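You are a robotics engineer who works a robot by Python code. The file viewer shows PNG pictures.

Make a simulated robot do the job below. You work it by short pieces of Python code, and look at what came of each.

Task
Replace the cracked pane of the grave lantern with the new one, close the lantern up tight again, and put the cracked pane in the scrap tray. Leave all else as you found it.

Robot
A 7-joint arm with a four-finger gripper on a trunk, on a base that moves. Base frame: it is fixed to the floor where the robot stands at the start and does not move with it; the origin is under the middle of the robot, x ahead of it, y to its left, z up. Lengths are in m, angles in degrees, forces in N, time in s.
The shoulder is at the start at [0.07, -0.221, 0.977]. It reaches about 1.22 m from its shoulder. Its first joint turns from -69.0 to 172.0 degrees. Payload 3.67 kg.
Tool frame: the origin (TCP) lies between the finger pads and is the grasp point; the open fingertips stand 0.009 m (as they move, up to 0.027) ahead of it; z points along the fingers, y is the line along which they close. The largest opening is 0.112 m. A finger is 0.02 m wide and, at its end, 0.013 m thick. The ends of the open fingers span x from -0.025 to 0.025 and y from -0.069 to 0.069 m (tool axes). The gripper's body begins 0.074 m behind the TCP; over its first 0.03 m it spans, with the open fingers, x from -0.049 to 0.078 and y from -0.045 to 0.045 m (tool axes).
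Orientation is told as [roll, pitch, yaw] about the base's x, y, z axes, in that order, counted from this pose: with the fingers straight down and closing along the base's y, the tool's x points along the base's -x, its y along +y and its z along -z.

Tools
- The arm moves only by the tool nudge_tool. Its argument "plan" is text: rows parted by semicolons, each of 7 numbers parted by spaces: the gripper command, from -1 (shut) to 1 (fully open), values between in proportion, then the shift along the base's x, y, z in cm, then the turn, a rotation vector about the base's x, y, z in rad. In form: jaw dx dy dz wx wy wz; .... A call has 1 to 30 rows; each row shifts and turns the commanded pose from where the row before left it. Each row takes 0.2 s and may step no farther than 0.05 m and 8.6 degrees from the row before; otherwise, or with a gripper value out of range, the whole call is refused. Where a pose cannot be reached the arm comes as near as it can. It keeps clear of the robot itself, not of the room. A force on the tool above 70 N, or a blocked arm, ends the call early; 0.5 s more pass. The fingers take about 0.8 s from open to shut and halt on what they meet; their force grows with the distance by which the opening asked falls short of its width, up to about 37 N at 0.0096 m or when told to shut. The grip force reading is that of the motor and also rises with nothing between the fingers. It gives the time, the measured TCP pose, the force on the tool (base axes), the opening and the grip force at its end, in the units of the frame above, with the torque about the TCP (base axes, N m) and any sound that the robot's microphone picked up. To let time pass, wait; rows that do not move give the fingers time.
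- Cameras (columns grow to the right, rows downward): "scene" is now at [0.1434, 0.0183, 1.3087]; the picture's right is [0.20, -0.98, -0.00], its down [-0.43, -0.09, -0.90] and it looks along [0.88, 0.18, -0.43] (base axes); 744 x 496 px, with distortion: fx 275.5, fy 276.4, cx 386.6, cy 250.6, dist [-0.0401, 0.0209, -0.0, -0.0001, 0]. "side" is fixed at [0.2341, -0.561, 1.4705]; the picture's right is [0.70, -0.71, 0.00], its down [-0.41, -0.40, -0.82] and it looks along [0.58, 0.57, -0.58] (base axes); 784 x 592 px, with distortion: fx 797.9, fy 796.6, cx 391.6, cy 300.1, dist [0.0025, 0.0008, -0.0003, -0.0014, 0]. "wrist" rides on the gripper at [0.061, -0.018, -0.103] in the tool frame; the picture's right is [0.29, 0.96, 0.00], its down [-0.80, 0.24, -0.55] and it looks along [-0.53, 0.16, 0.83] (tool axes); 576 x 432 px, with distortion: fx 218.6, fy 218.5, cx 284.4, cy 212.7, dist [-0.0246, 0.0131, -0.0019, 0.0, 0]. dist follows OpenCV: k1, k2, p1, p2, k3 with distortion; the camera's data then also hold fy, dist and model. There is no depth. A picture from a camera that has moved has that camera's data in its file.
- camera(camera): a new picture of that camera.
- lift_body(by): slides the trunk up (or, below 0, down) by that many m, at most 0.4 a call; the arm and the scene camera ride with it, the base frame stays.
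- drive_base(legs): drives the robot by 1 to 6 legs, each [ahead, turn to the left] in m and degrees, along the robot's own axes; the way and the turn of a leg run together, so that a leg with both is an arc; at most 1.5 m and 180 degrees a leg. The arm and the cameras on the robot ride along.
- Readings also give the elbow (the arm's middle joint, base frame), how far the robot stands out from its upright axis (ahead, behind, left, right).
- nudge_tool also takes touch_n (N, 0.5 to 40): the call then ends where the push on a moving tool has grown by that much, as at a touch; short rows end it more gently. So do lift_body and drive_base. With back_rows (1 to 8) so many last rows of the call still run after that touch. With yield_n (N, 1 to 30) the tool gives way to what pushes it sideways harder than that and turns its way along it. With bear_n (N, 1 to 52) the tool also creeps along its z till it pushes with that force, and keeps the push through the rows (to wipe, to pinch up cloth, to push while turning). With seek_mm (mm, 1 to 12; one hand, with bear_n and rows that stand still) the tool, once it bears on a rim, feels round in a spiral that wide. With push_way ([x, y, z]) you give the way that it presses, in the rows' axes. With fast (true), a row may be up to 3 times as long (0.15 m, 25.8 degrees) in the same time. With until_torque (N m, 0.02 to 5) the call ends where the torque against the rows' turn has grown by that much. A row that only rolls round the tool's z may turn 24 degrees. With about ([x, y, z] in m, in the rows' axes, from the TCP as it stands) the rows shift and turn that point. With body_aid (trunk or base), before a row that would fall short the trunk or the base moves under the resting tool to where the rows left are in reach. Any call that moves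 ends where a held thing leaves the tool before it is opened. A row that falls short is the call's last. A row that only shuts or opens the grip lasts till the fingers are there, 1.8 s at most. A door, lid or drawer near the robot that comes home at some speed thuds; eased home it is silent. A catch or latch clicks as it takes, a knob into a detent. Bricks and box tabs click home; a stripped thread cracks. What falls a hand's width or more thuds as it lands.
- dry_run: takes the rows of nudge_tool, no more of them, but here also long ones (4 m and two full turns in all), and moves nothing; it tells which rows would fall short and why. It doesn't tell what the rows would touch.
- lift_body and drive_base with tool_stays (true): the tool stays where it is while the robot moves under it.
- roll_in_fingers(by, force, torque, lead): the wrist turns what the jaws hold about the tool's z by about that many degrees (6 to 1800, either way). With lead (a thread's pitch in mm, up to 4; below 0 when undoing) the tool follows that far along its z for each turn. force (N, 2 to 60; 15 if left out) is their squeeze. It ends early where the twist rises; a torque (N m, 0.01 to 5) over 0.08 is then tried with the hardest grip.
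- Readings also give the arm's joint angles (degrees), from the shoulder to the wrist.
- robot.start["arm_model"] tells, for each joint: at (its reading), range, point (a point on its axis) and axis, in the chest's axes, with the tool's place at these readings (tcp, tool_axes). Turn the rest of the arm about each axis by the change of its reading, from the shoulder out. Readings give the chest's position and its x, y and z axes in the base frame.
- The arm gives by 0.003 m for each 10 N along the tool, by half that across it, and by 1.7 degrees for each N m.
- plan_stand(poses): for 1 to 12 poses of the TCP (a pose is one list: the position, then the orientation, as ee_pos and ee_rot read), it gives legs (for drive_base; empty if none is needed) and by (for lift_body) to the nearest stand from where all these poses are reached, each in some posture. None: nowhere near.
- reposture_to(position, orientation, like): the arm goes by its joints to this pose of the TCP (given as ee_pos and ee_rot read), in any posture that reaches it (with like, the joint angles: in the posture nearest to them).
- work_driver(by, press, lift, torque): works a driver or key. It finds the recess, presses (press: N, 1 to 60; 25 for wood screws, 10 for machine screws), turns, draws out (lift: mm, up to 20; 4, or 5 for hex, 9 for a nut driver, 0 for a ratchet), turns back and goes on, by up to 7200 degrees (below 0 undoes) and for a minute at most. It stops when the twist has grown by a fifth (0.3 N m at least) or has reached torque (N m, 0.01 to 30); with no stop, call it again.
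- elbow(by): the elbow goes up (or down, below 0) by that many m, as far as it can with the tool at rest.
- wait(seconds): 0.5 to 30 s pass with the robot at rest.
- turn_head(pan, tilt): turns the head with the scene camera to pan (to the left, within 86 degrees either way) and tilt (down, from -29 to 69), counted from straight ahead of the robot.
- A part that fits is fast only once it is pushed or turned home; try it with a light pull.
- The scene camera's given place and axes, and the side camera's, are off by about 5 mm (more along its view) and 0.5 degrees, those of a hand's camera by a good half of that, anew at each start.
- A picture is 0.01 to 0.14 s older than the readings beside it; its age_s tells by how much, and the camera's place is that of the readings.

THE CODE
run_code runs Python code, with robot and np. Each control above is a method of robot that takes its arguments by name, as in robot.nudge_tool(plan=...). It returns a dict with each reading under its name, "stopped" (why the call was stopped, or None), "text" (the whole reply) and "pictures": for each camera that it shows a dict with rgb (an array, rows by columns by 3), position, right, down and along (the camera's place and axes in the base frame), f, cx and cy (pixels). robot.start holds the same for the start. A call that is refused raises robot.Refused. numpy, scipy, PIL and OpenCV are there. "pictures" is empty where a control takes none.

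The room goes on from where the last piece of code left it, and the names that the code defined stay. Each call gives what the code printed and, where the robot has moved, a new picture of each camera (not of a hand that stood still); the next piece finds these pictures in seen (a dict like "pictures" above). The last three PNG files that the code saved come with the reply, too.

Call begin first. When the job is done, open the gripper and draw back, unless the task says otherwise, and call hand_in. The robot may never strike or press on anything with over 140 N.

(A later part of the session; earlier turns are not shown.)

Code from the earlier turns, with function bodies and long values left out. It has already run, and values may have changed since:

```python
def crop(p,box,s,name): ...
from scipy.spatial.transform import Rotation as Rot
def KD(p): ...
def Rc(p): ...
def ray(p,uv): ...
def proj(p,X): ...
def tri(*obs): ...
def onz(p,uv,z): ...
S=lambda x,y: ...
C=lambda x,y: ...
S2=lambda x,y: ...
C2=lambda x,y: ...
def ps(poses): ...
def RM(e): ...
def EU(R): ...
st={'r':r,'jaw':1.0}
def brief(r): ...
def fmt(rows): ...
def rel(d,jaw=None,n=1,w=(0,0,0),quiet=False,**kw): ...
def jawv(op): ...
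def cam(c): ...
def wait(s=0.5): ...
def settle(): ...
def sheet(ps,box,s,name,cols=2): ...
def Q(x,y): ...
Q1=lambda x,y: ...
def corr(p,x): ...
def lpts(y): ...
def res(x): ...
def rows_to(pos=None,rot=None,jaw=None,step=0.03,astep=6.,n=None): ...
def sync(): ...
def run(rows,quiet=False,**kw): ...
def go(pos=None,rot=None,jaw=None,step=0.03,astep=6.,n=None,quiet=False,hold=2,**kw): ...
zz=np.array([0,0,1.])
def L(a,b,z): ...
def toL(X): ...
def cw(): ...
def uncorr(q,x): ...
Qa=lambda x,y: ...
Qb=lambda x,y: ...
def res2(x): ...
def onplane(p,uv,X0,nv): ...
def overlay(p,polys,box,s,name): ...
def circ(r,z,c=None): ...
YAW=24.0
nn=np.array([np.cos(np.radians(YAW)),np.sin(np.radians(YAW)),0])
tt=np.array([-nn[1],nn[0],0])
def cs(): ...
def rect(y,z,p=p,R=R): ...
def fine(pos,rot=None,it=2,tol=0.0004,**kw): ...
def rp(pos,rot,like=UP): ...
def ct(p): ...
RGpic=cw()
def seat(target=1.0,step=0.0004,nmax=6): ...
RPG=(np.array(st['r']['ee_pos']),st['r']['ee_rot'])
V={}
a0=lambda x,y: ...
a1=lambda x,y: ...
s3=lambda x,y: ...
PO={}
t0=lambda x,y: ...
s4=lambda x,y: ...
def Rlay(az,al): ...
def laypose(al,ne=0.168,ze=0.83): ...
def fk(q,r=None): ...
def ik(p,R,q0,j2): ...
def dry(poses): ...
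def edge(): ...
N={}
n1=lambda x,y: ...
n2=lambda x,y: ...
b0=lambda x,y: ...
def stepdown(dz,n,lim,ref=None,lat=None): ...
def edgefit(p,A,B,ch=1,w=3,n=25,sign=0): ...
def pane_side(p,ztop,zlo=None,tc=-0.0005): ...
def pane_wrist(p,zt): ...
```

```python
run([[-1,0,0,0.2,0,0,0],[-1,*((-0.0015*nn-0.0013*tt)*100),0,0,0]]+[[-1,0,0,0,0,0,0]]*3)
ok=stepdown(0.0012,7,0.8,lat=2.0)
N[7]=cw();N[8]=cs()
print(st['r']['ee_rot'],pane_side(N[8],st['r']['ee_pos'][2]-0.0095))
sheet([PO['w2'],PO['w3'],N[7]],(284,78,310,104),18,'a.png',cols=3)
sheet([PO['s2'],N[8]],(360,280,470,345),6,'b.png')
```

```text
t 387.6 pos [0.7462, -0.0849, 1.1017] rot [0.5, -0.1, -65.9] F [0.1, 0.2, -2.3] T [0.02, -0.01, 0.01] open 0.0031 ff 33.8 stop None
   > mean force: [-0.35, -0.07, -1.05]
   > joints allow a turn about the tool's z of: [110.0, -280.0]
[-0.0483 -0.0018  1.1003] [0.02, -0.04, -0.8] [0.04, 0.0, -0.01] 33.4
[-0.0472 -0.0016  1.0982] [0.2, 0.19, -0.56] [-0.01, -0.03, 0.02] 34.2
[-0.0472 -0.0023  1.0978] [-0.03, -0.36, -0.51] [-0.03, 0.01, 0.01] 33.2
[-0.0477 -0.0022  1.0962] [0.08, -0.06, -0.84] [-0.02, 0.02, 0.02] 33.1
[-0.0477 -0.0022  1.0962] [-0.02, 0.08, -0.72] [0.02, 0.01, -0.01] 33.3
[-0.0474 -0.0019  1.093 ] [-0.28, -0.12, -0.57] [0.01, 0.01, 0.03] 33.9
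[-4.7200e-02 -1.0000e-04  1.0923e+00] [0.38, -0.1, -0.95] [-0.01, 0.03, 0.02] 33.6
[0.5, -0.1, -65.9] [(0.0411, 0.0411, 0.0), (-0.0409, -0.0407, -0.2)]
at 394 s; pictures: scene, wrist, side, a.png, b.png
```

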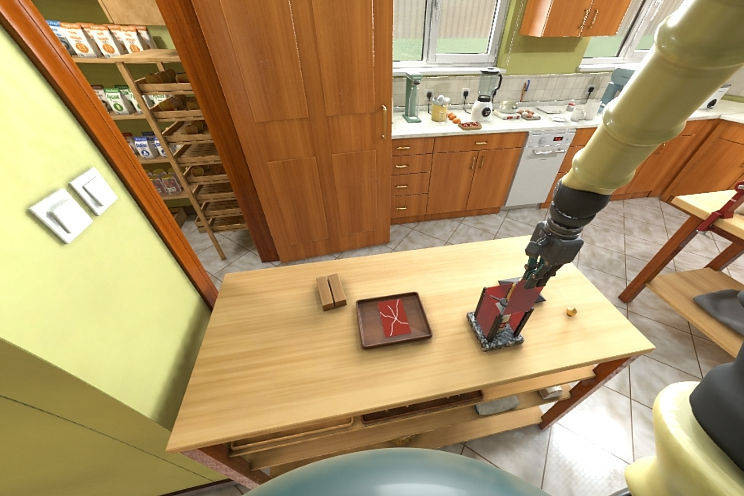

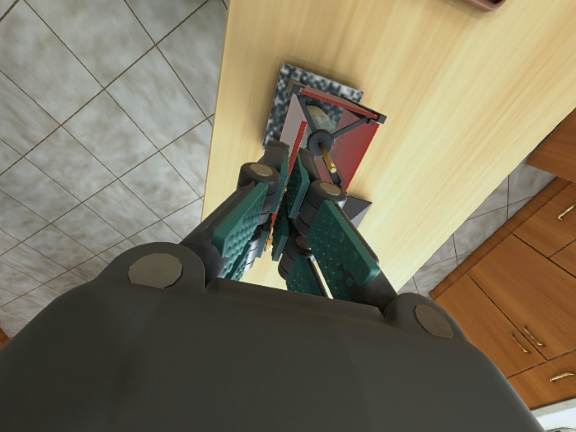

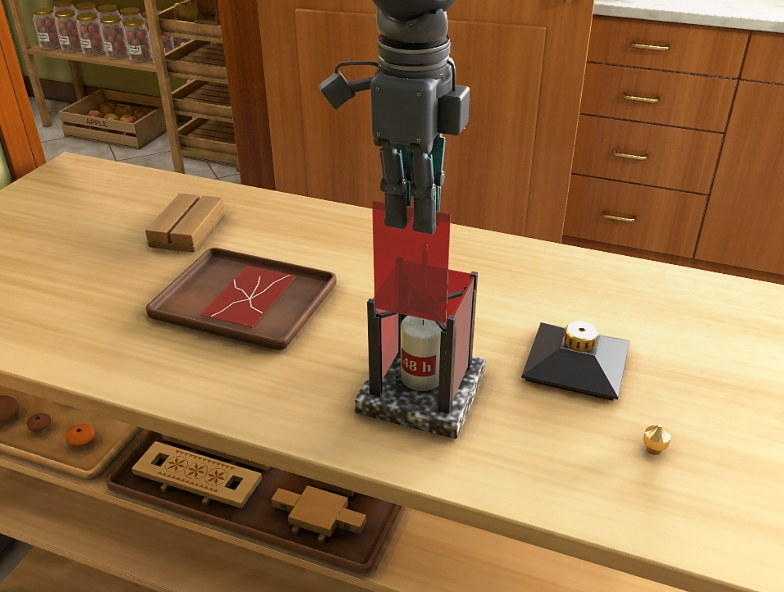

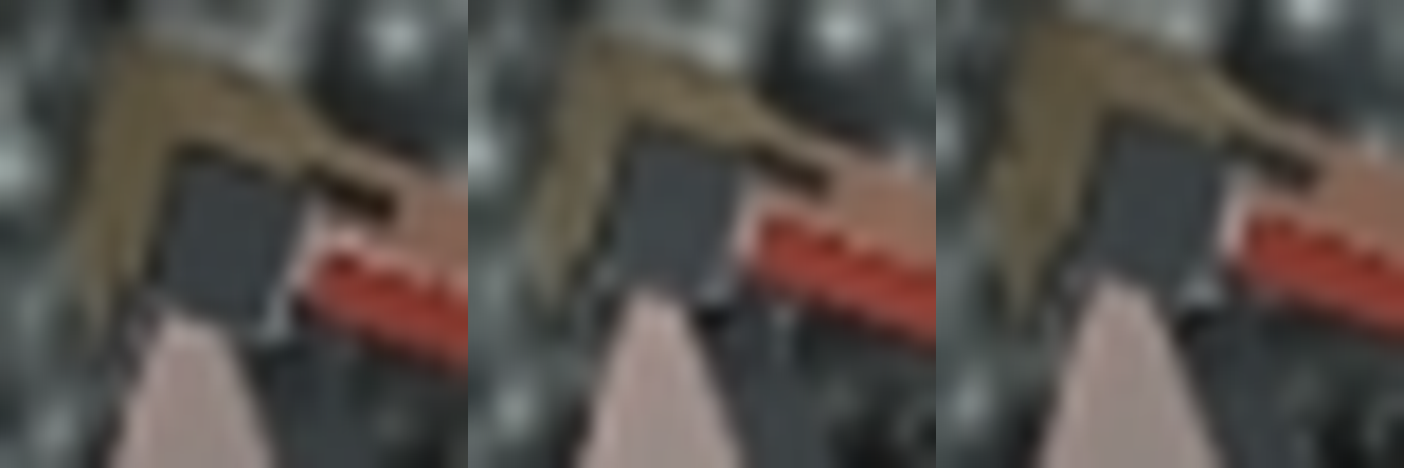

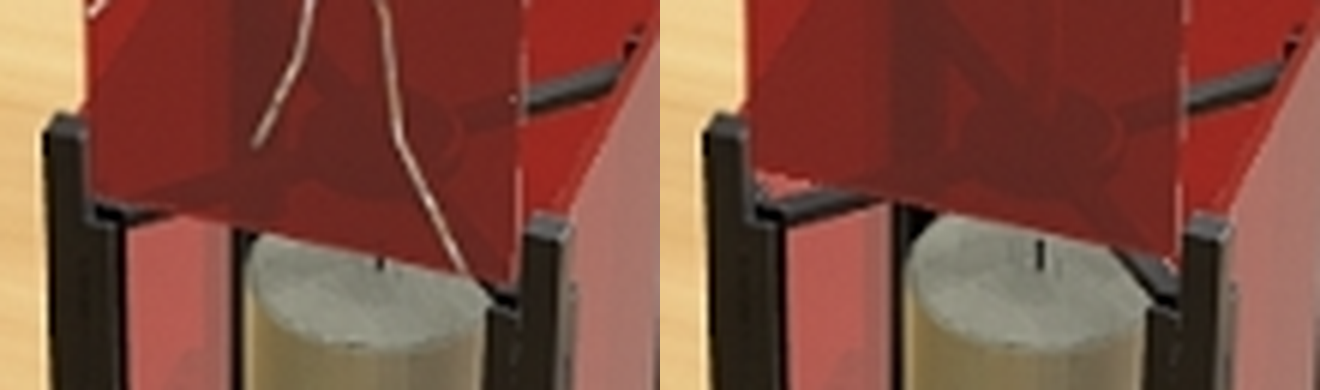

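```python
ok=stepdown(0.002,3,0.8,lat=2.0)
if ok: ok=stepdown(0.001,9,0.8,lat=2.0)
if ok: ok=stepdown(0.002,3,0.8,lat=2.0)
N[7]=cw();N[8]=cs()
sheet([PO['w1'],PO['w2'],N[7]],(284,78,310,104),18,'a.png',cols=3)
sheet([PO['s1'],N[8]],(360,280,470,345),6,'b.png')
```

```text
[-0.0478 -0.0019  1.0899] [0.14, -0.14, -0.61] [0.0, -0.02, -0.03] 33.2
[-0.0484 -0.0028  1.088 ] [-0.04, 0.03, -1.05] [-0.02, 0.01, 0.0] 33.2
[-0.048  -0.0017  1.0868] [0.17, 0.49, -0.9] [0.0, -0.01, -0.01] 34.1
[-0.0486 -0.0015  1.0858] [0.43, -0.08, -0.75] [-0.02, 0.0, 0.01] 33.9
[-0.0476 -0.0014  1.0848] [0.51, -0.14, -1.05] [-0.01, -0.01, -0.02] 33.8
[-0.0485 -0.0023  1.0836] [0.03, -0.1, -0.95] [0.02, 0.0, -0.01] 33.2
[-4.8900e-02 -8.0000e-04  1.0823e+00] [0.4, -0.07, -0.82] [-0.05, -0.04, -0.01] 33.4
[-4.7300e-02  4.0000e-04  1.0817e+00] [0.12, -0.07, -0.85] [-0.01, 0.02, 0.04] 33.7
[-4.8700e-02 -1.0000e-03  1.0801e+00] [-0.03, -0.25, -0.87] [0.03, -0.01, -0.05] 33.8
[-0.0472 -0.      1.079 ] [0.05, 0.04, -1.11] [0.0, -0.01, 0.0] 33.5
[-0.0479 -0.0021  1.0795] [0.04, -0.31, -1.37] [-0.01, -0.01, 0.0] 33.8
[-4.760e-02 -8.000e-04  1.078e+00] [0.1, -0.26, -1.02] [-0.04, -0.01, 0.03] 33.7
[-0.0476 -0.0018  1.075 ] [-0.21, -0.1, -0.78] [-0.04, -0.04, 0.0] 34.0
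[-0.0474 -0.0022  1.0741] [-0.17, -0.01, -0.74] [-0.02, 0.01, 0.04] 33.7
[-0.0472 -0.0014  1.0706] [0.29, 0.24, -1.07] [0.02, -0.04, 0.02] 33.9
at 408 s; pictures: scene, wrist, side, a.png, b.png
```

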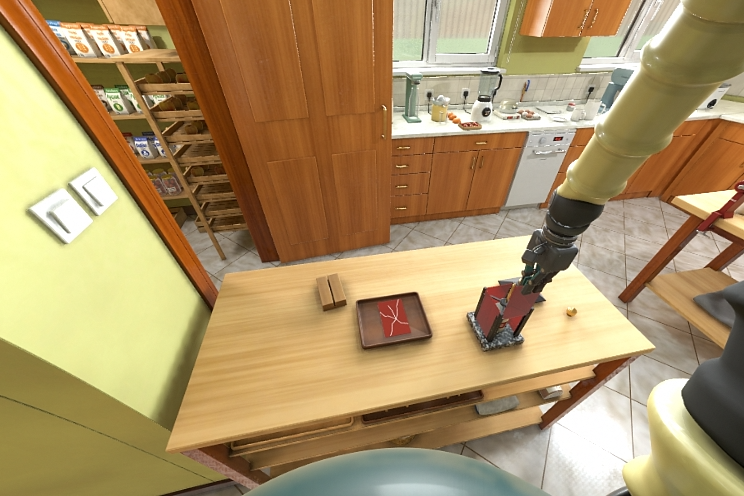

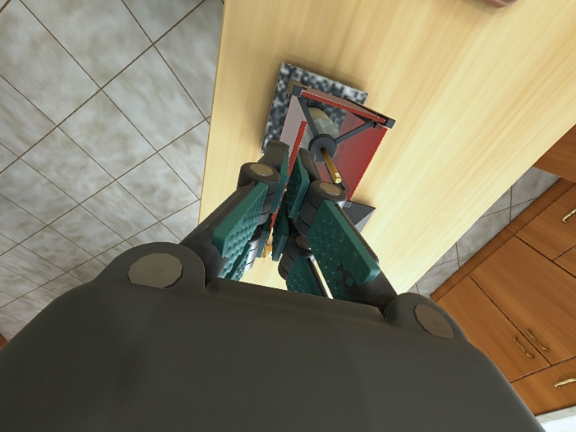

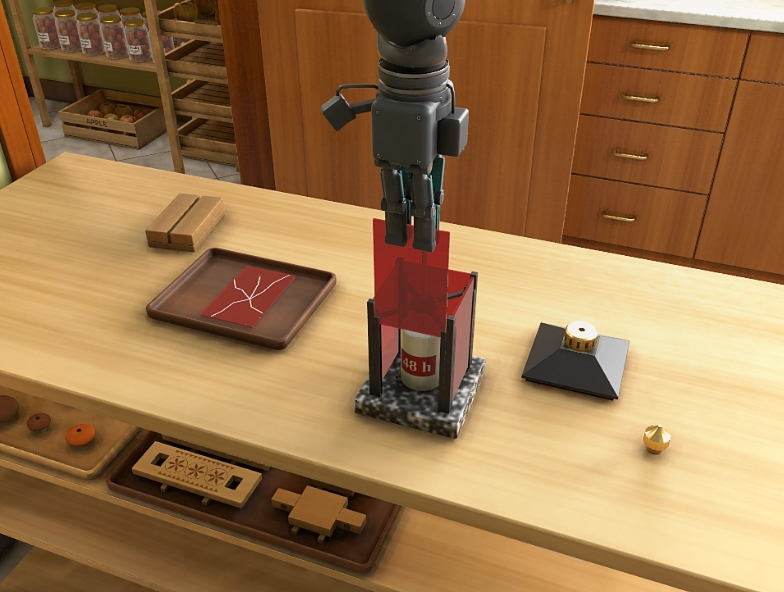

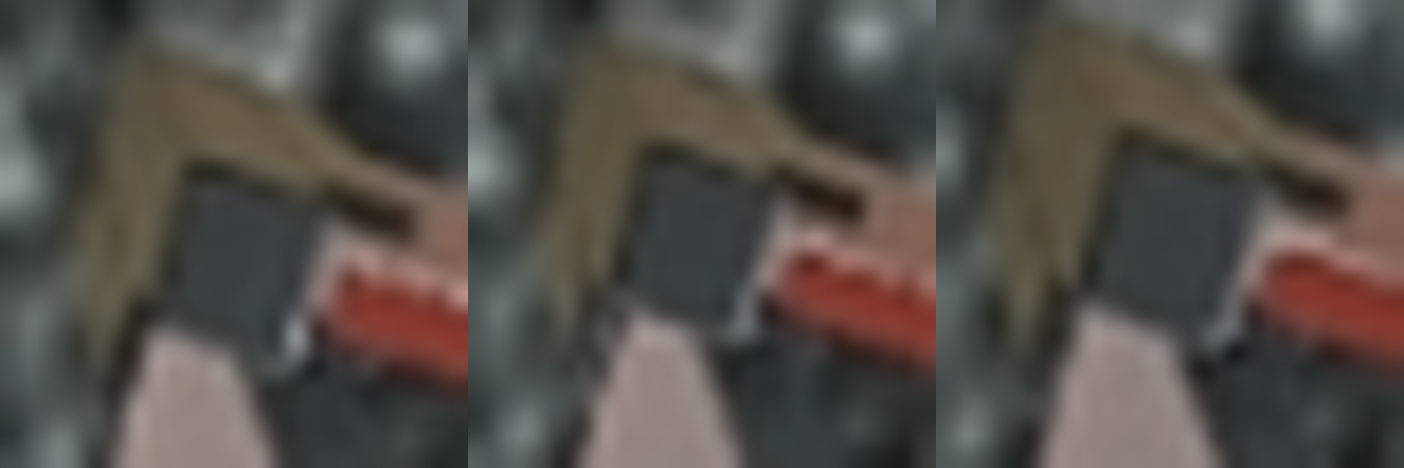

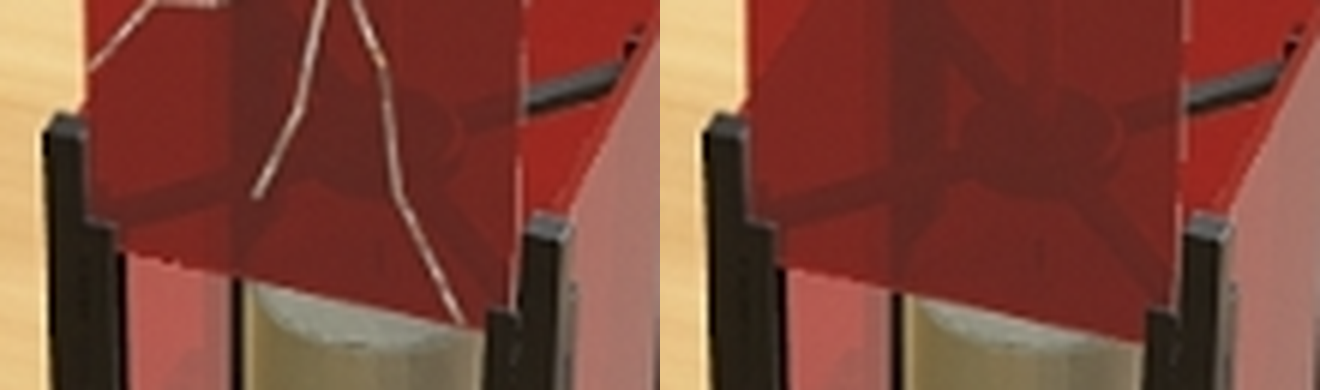

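```python
for i in range(5):
    d=-0.0195*zz+0.0002*nn+0.0001*tt;w=np.radians(0.04)*tt
    r=run([[-1,*(d*100/8),*(w/8)]]*8+[[-1,0,0,0,0,0,0]]*3,quiet=True,touch_n=4)
    print(toL(r['ee_pos']),r['ee_rot'],r.get('mean force'),r['wrist_torque'])
    if r['stopped']: break
a=cs();crop(a,(340,250,500,430),5,'b.png')
```

```text
[-0.0471 -0.0021  1.0522] [0.5, -0.1, -65.9] [0.13, -0.07, -0.9] [-0.02, -0.03, 0.0]
[-0.0468 -0.0015  1.0344] [0.5, -0.1, -65.9] [0.36, 0.03, -0.81] [0.04, 0.03, -0.05]
[-0.0488 -0.0027  1.014 ] [0.3, 0.0, -65.9] [1.68, 0.58, -0.38] [0.02, -0.13, 0.04]
t 415.9 pos [0.7457, -0.0858, 1.0133] rot [0.2, 0.0, -65.9] F [1.2, 0.5, -0.8] T [0.02, -0.09, -0.01] open 0.0031 ff 34.0 stop stopped in row 2: the force on the tool changed by as much as was asked; the commanded pose now lies on the row's line, as far along as the tool got
   > joints allow a turn about the tool's z of: [170.0, -300.0]
   > stopped in row 2: the force on the tool changed by as much as was asked; the commanded pose now lies on the row's line, as far along as the tool got
[-0.0492 -0.002   1.0133] [0.2, 0.0, -65.9] None [0.02, -0.09, -0.01]
at 416 s; pictures: scene, wrist, side, b.png
```

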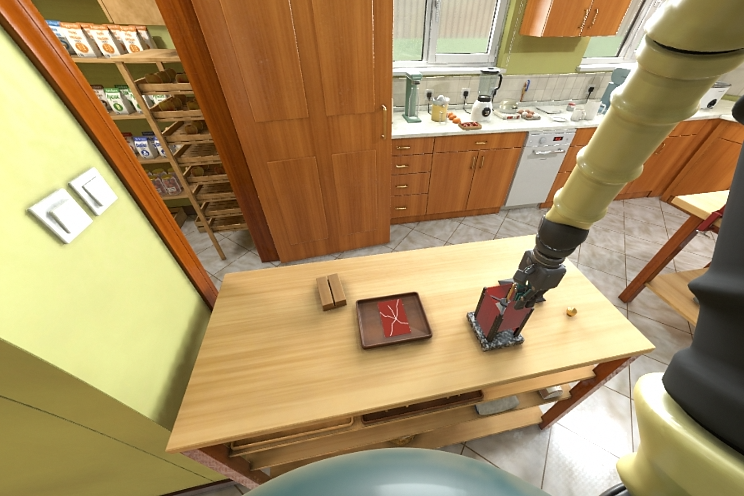

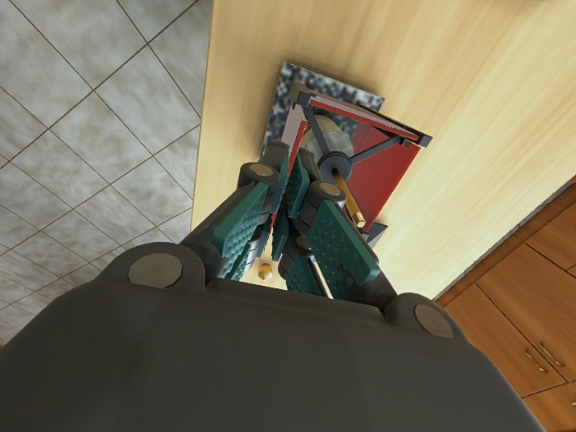

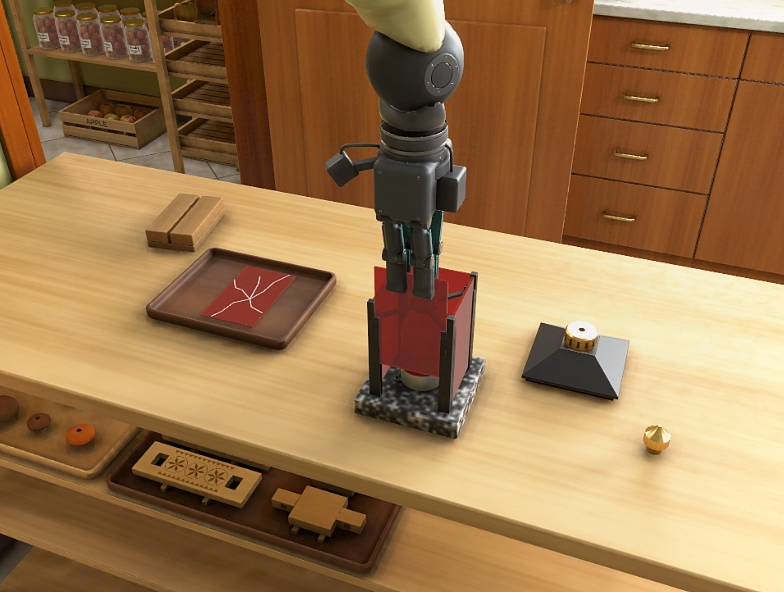

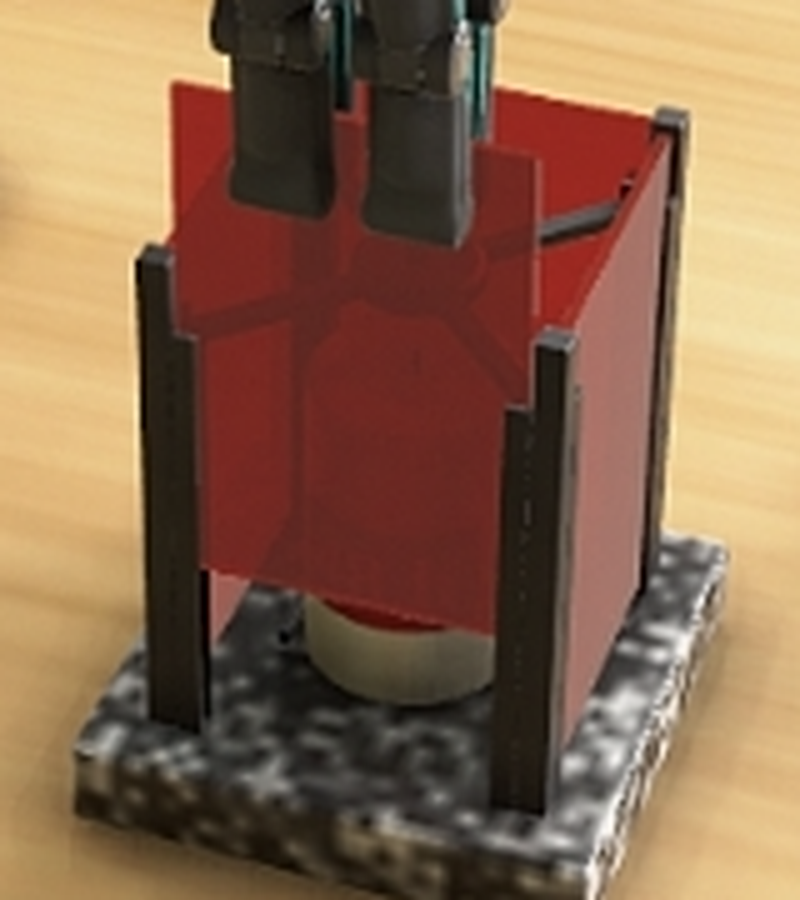

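```python
run([[-1,*((0.002*nn+0.0006*tt)*100),0,0,0]]+[[-1,0,0,0,0,0,0]]*3)
while st['r']['ee_pos'][2]>0.9705:
    r=st['r'];pl=toL(r['ee_pos']);F=np.array(r.get('mean force') or [0,0,0])
    dn=np.clip(0.4*(-0.0466-pl[0]),-0.0006,0.0006);dt=np.clip(0.3*(-0.0011-pl[1]),-0.0005,0.0005)
    dz=min(0.006,pl[2]-0.969)
    d=-dz*zz+dn*nn+dt*tt
    r=run([[-1,*(d*100/3),0,0,0]]*3+[[-1,0,0,0,0,0,0]]*3,quiet=True,touch_n=5)
    print(toL(r['ee_pos']),r['ee_rot'],r.get('mean force'),r['wrist_torque'])
    if r['stopped'] or np.linalg.norm(r['mean force'])>4: break
else:
    stepdown(0.001,9,0.8)
a=cs();crop(a,(340,250,500,430),5,'b.png')
b=cw();sheet([V[3],b],(265,85,345,175),8,'a.png')
```

```text
t 416.7 pos [0.7482, -0.0832, 1.0142] rot [0.0, -0.1, -65.9] F [1.4, -3.4, -0.4] T [-0.15, 0.02, 0.02] open 0.0031 ff 33.7 stop None
   > mean force: [0.75, -2.51, -0.29]
   > joints allow a turn about the tool's z of: [170.0, -300.0]
[-4.5800e-02 -4.0000e-04  1.0075e+00] [0.1, -0.1, -65.9] [1.41, -1.97, -0.19] [-0.1, -0.06, 0.01]
[-4.7200e-02 -1.0000e-04  1.0016e+00] [0.1, -0.1, -65.9] [0.52, -0.5, -1.1] [-0.05, -0.03, 0.03]
[-4.750e-02 -6.000e-04  9.973e-01] [0.1, -0.1, -65.9] [0.89, -2.45, -0.43] [-0.02, 0.0, 0.05]
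[-0.0467 -0.0013  0.9907] [0.1, 0.0, -65.9] [0.28, -0.29, -1.04] [-0.07, -0.07, -0.03]
[-4.610e-02 -9.000e-04  9.847e-01] [0.0, -0.1, -65.9] [0.21, -0.54, -0.94] [-0.14, 0.0, 0.03]
[-4.710e-02 -1.000e-04  9.797e-01] [0.1, -0.1, -65.9] [0.34, -0.6, -0.93] [-0.07, -0.02, 0.0]
[-0.0476 -0.0015  0.9716] [0.1, 0.0, -65.9] [0.18, 0.01, -0.43] [0.03, -0.01, 0.02]
[-4.670e-02 -6.000e-04  9.695e-01] [0.0, 0.0, -65.9] [-0.04, -0.47, -0.72] [0.0, 0.02, 0.04]
[-0.0452 -0.0017  0.967 ] [-0.02, -0.28, -0.59] [-0.02, 0.04, 0.0] 33.5
[-4.50e-02 -5.00e-04  9.67e-01] [-0.22, 0.06, -0.76] [-0.03, 0.03, 0.01] 33.6
[-0.0463 -0.001   0.9657] [0.26, -0.44, -0.99] [-0.02, 0.02, 0.01] 33.6
[-0.0461 -0.0012  0.9652] [0.14, -0.21, -0.6] [0.02, -0.03, 0.01] 33.8
[-0.0456 -0.0011  0.9647] [0.46, -0.36, -0.91] [0.02, -0.01, -0.02] 34.0
[-4.620e-02 -8.000e-04  9.644e-01] [0.87, -0.86, -0.55] [-0.05, -0.06, -0.01] 33.4
[-4.620e-02 -9.000e-04  9.643e-01] [-0.62, 0.54, 3.46] [-0.1, -0.03, -0.05] 33.4
at 435 s; pictures: scene, wrist, side, b.png, a.png
```

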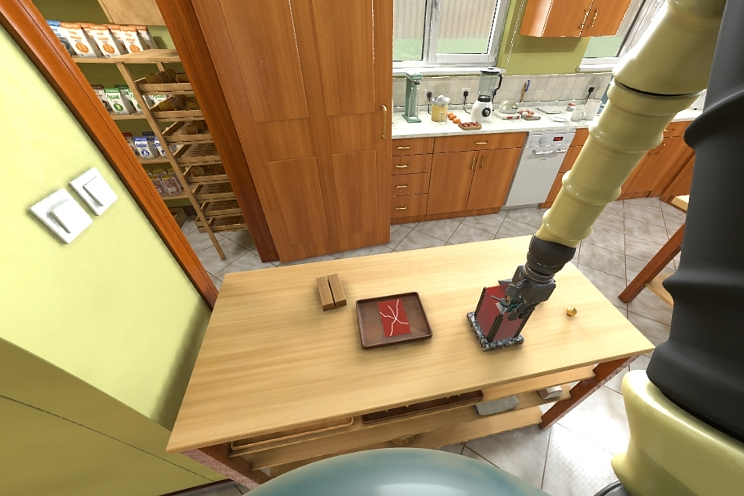

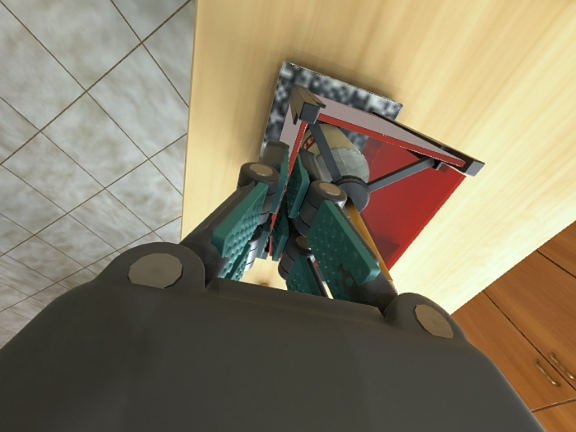

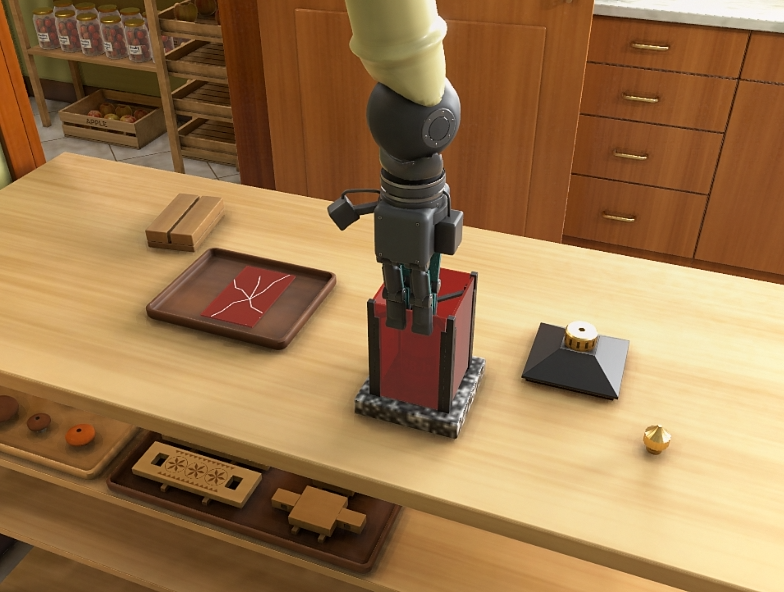

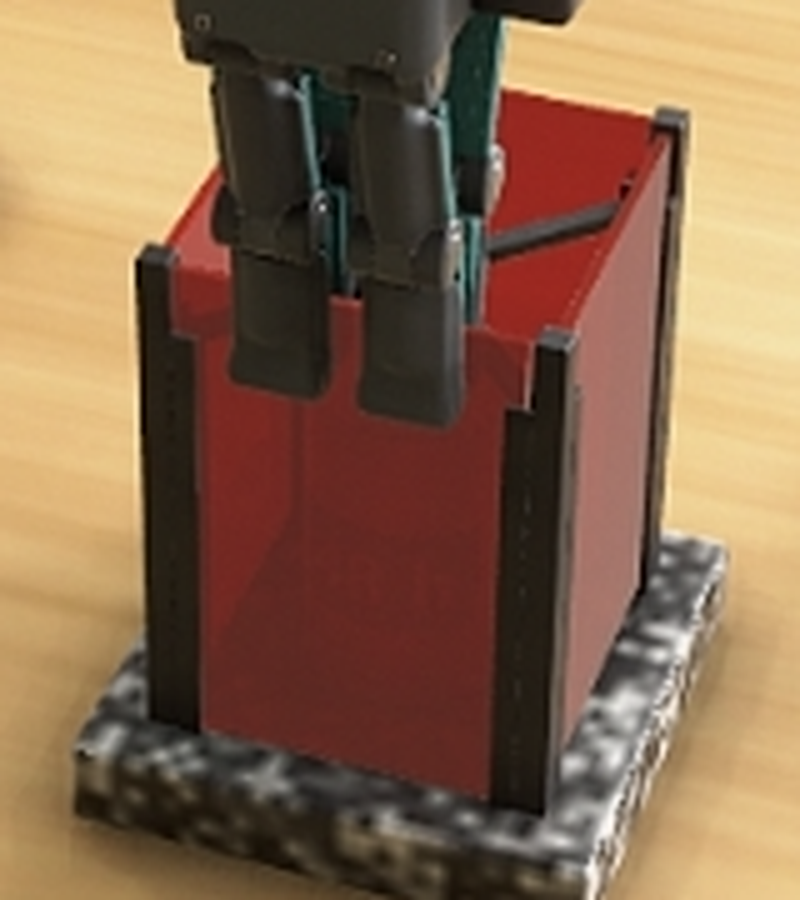

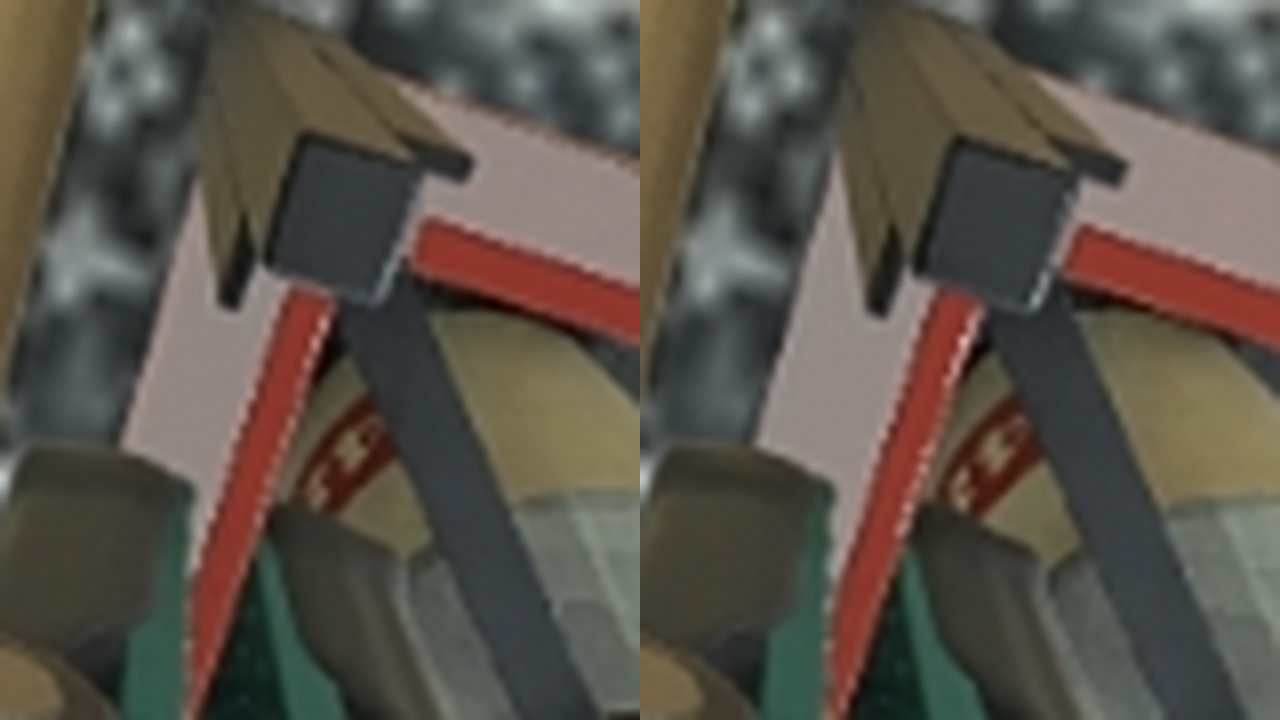

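```python
run([[-1,0,0,0.1,0,0,0],[-1,0,0,0,0,0,0]],quiet=True)
run([[jawv(0.011),0,0,0,0,0,0]]*5)
r=rel([0,0,0.03],n=8,touch_n=4)
sync()
go(L(-0.046,0,1.09),quiet=True,hold=0)
go(L(-0.02,0,1.09),[0,0,YAW],jaw=1,quiet=True,hold=0)
go(L(0,0,1.035)); print(st['r']['joint angles'])
V[4]=cw();sheet([V[0],V[4]],(210,40,380,230),4.5,'a.png')
a=cs();crop(a,(340,230,500,440),4.5,'b.png')
```

```text
t 436.9 pos [0.748, -0.084, 0.9646] rot [0.0, 0.1, -66.0] F [-1.0, -0.1, 2.4] T [-0.02, 0.0, -0.03] open 0.0108 ff 0.1 stop None
   > mean force: [-1.53, 0.25, 1.82]
   > joints allow a turn about the tool's z of: [180.0, -300.0]
t 439.0 pos [0.7486, -0.0839, 0.994] rot [0.1, 0.2, -65.9] F [-0.2, 0.0, 0.3] T [0.06, -0.01, -0.01] open 0.0108 ff 0.0 stop None
   > joints allow a turn about the tool's z of: [170.0, -300.0]
t 444.7 pos [0.7888, -0.0626, 1.0346] rot [0.4, -0.2, 23.7] F [-0.2, 0.4, 0.7] T [-0.01, 0.0, 0.01] open 0.1121 ff 0.0 stop None
   > mean force: [0.6, 0.22, -1.01]
   > joints allow a turn about the tool's z of: [250.0, -210.0]
[154.4, 23.1, -14.5, 124.6, -29.8, -27.1, 1.7]
at 445 s; pictures: scene, wrist, side, a.png, b.png
```

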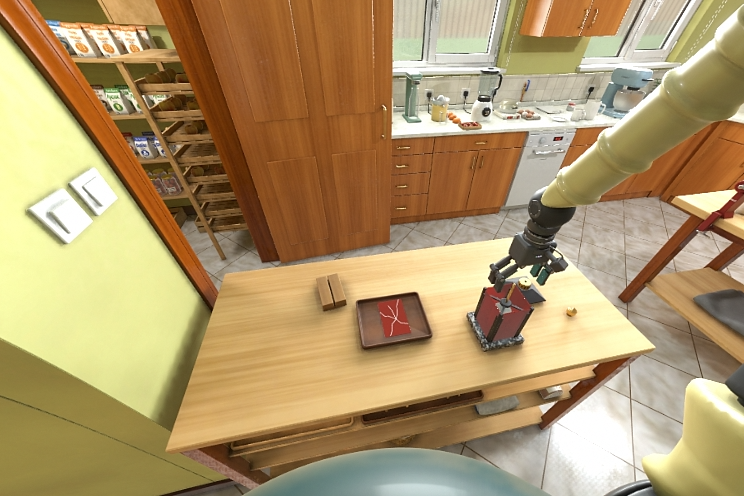

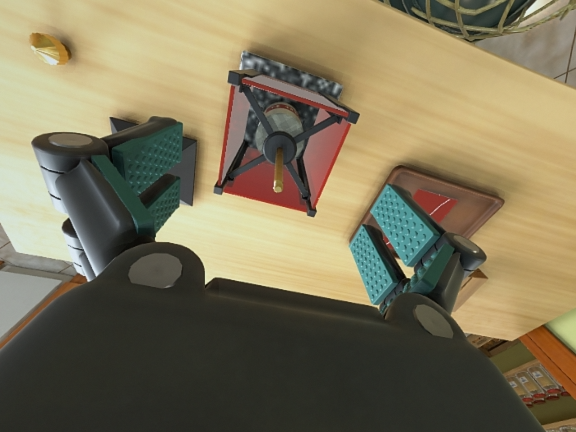

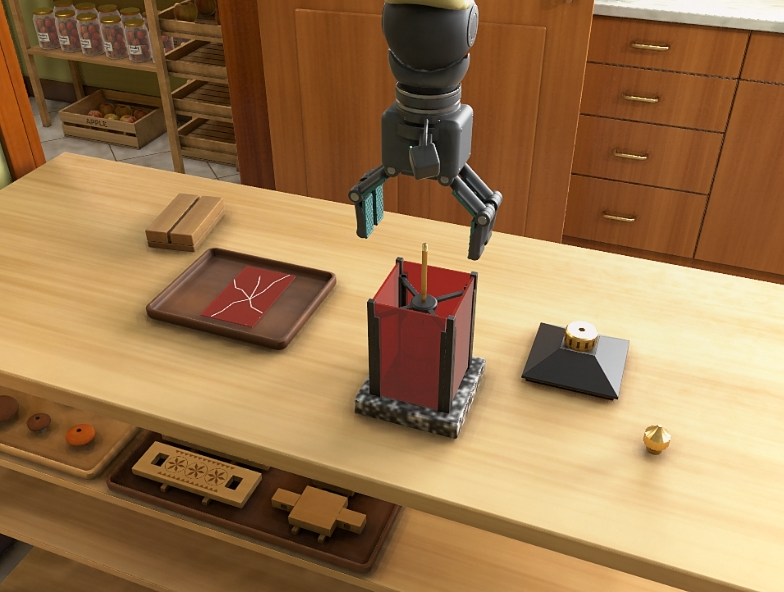

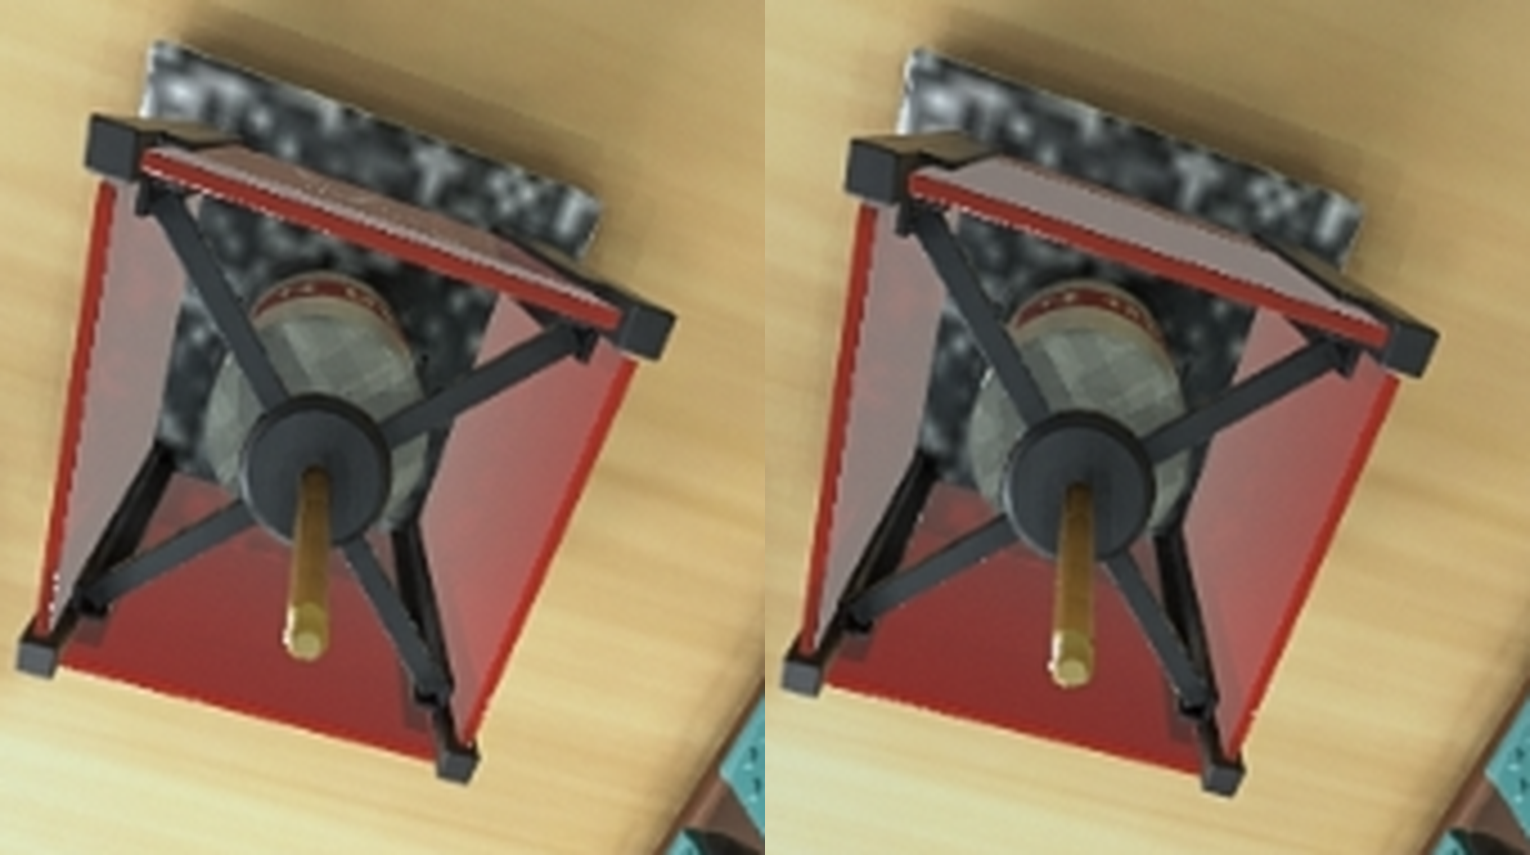

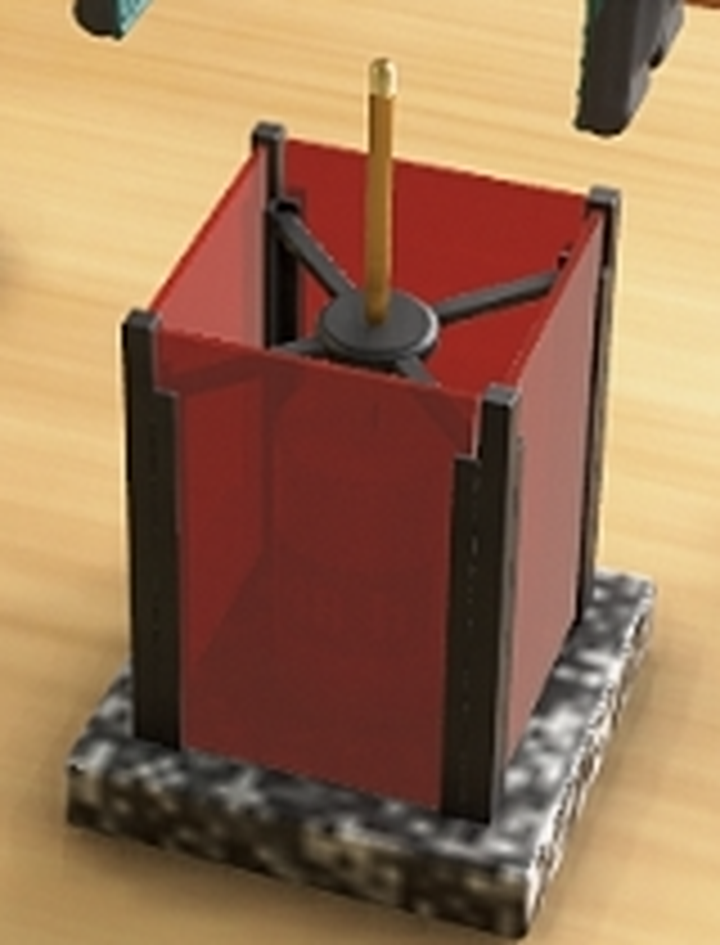

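```python
go(L(0,0,1.10),quiet=True,hold=0)
go(RPG[0]*np.array([1,1,0])+1.10*zz,[0,0,YAW],jaw=jawv(0.058),quiet=True,hold=0)
go(RPG[0]+0.035*zz,quiet=True)
e=np.array(st['r']['ee_pos'])-(RPG[0]+0.035*zz);print(e,st['r']['ee_rot'],st['r']['joint angles'])
run([[st['jaw'],*(-e*100),*Rot.from_matrix(RM([0.1,-0.1,24.1])@RM(st['r']['ee_rot']).T).as_rotvec()]],quiet=True)
r=run([[st['jaw'],0,0,-0.5,0,0,0]]*7+[[st['jaw'],0,0,0,0,0,0]]*3,touch_n=4)
print(np.array(r['ee_pos'])-RPG[0])
b=cw();sheet([RGpic,b],(195,30,400,245),3.6,'a.png')
```

```text
[-0.0009 -0.0031 -0.0016] [0.2, -0.1, 23.8] [131.9, 37.7, -9.0, 94.2, -31.1, -33.3, -10.2]
t 453.8 pos [0.9703, -0.1695, 0.8663] rot [0.2, 0.0, 24.3] F [-0.4, 0.2, -0.1] T [0.01, 0.02, -0.02] open 0.0579 ff 0.0 stop None
   > mean force: [-0.02, -0.14, -0.42]
   > joints allow a turn about the tool's z of: [250.0, -180.0]
[0.0014 0.0024 0.0027]
at 454 s; pictures: scene, wrist, side, a.png
```

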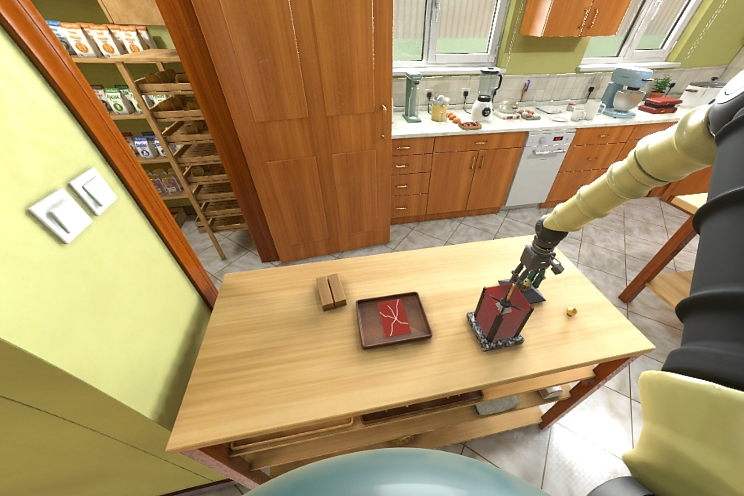

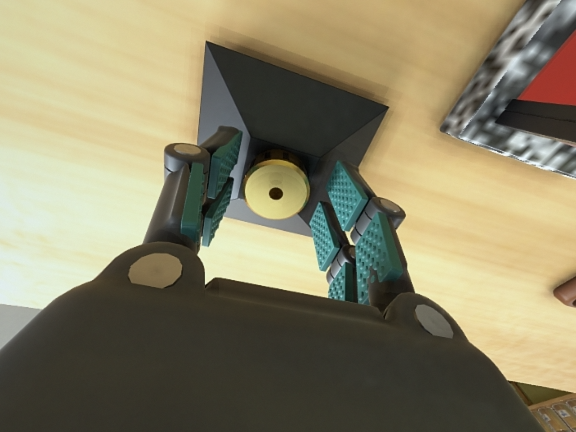

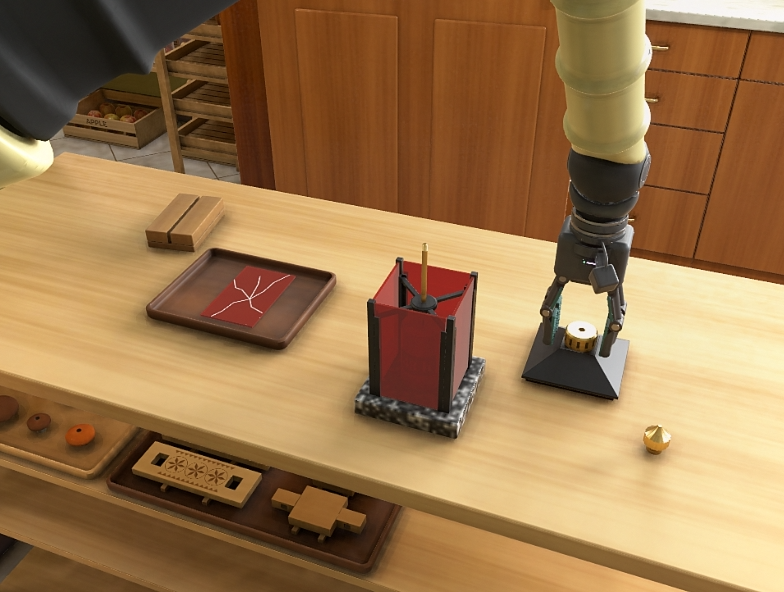

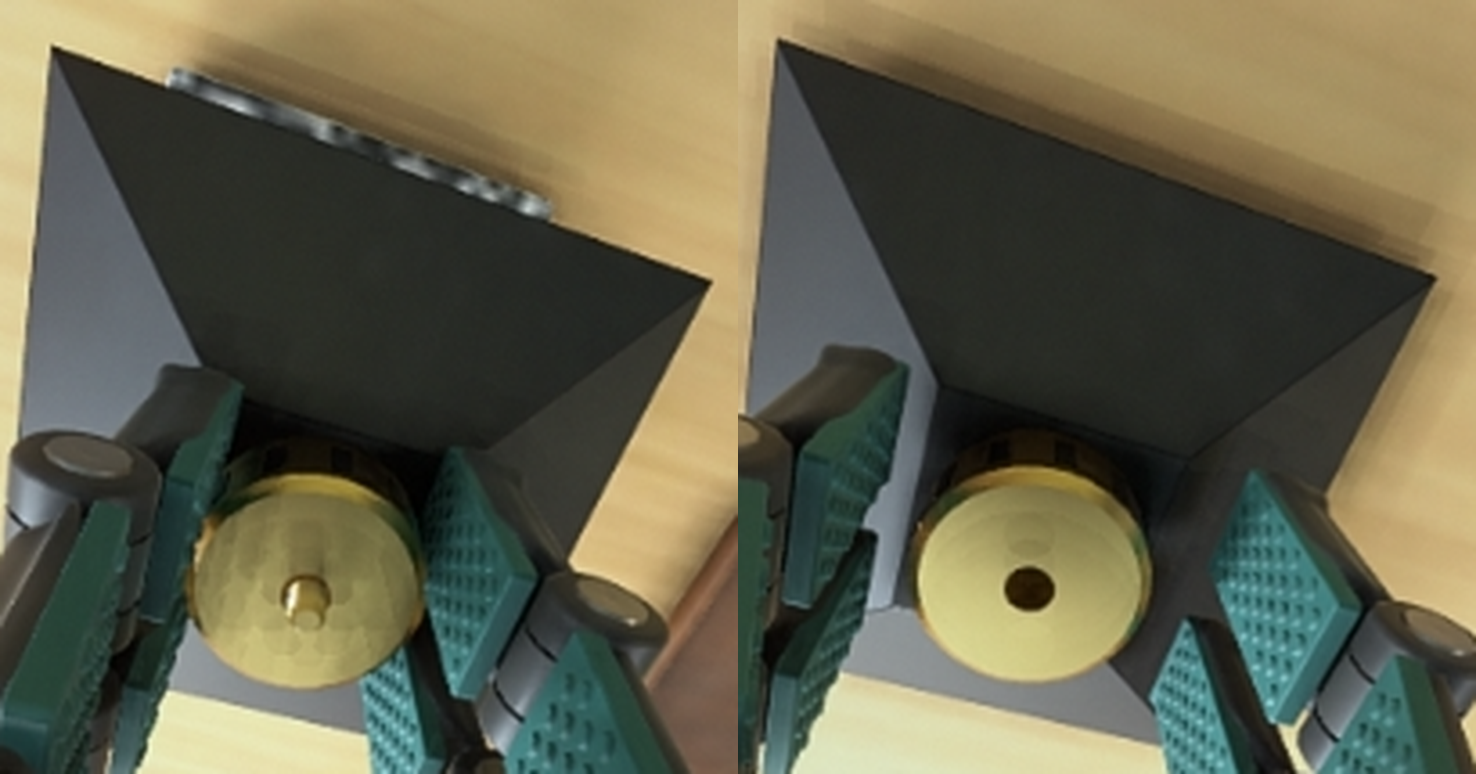

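```python
r=run([[st['jaw'],-0.05,-0.19,-0.2,0,0,0]]+[[st['jaw'],0,0,0,0,0,0]]*3)
print(np.array(r['ee_pos'])-RPG[0])
run([[jawv(o),0,0,0,0,0,0] for o in (0.05,0.044,0.038,0.033,0.028,0.028,0.028,0.028)])
RG2=np.array(st['r']['ee_pos'])
rel([0,0,0.03],n=6)
b=cw();RG2pic=b;sheet([RGpic,b],(195,30,400,245),3.6,'a.png')
```

```text
t 454.7 pos [0.9691, -0.1707, 0.8638] rot [0.2, 0.0, 24.3] F [0.5, -1.1, -0.2] T [0.04, -0.02, 0.01] open 0.0579 ff 0.1 stop None
   > mean force: [0.09, -0.16, -0.23]
   > joints allow a turn about the tool's z of: [250.0, -180.0]
[0.0002 0.0012 0.0002]
t 458.2 pos [0.969, -0.1699, 0.8639] rot [0.4, 0.0, 24.3] F [-2.4, 0.8, 4.3] T [-0.17, -0.07, -0.05] open 0.0357 ff 27.6 stop None
   > mean force: [-0.05, -0.01, 1.68]
   > joints allow a turn about the tool's z of: [250.0, -180.0]
t 459.7 pos [0.9696, -0.1707, 0.8938] rot [0.4, -0.1, 24.4] F [1.0, -0.8, -1.5] T [0.03, -0.01, 0.01] open 0.0357 ff 27.8 stop None
   > joints allow a turn about the tool's z of: [250.0, -180.0]
at 460 s; pictures: scene, wrist, side, a.png
```

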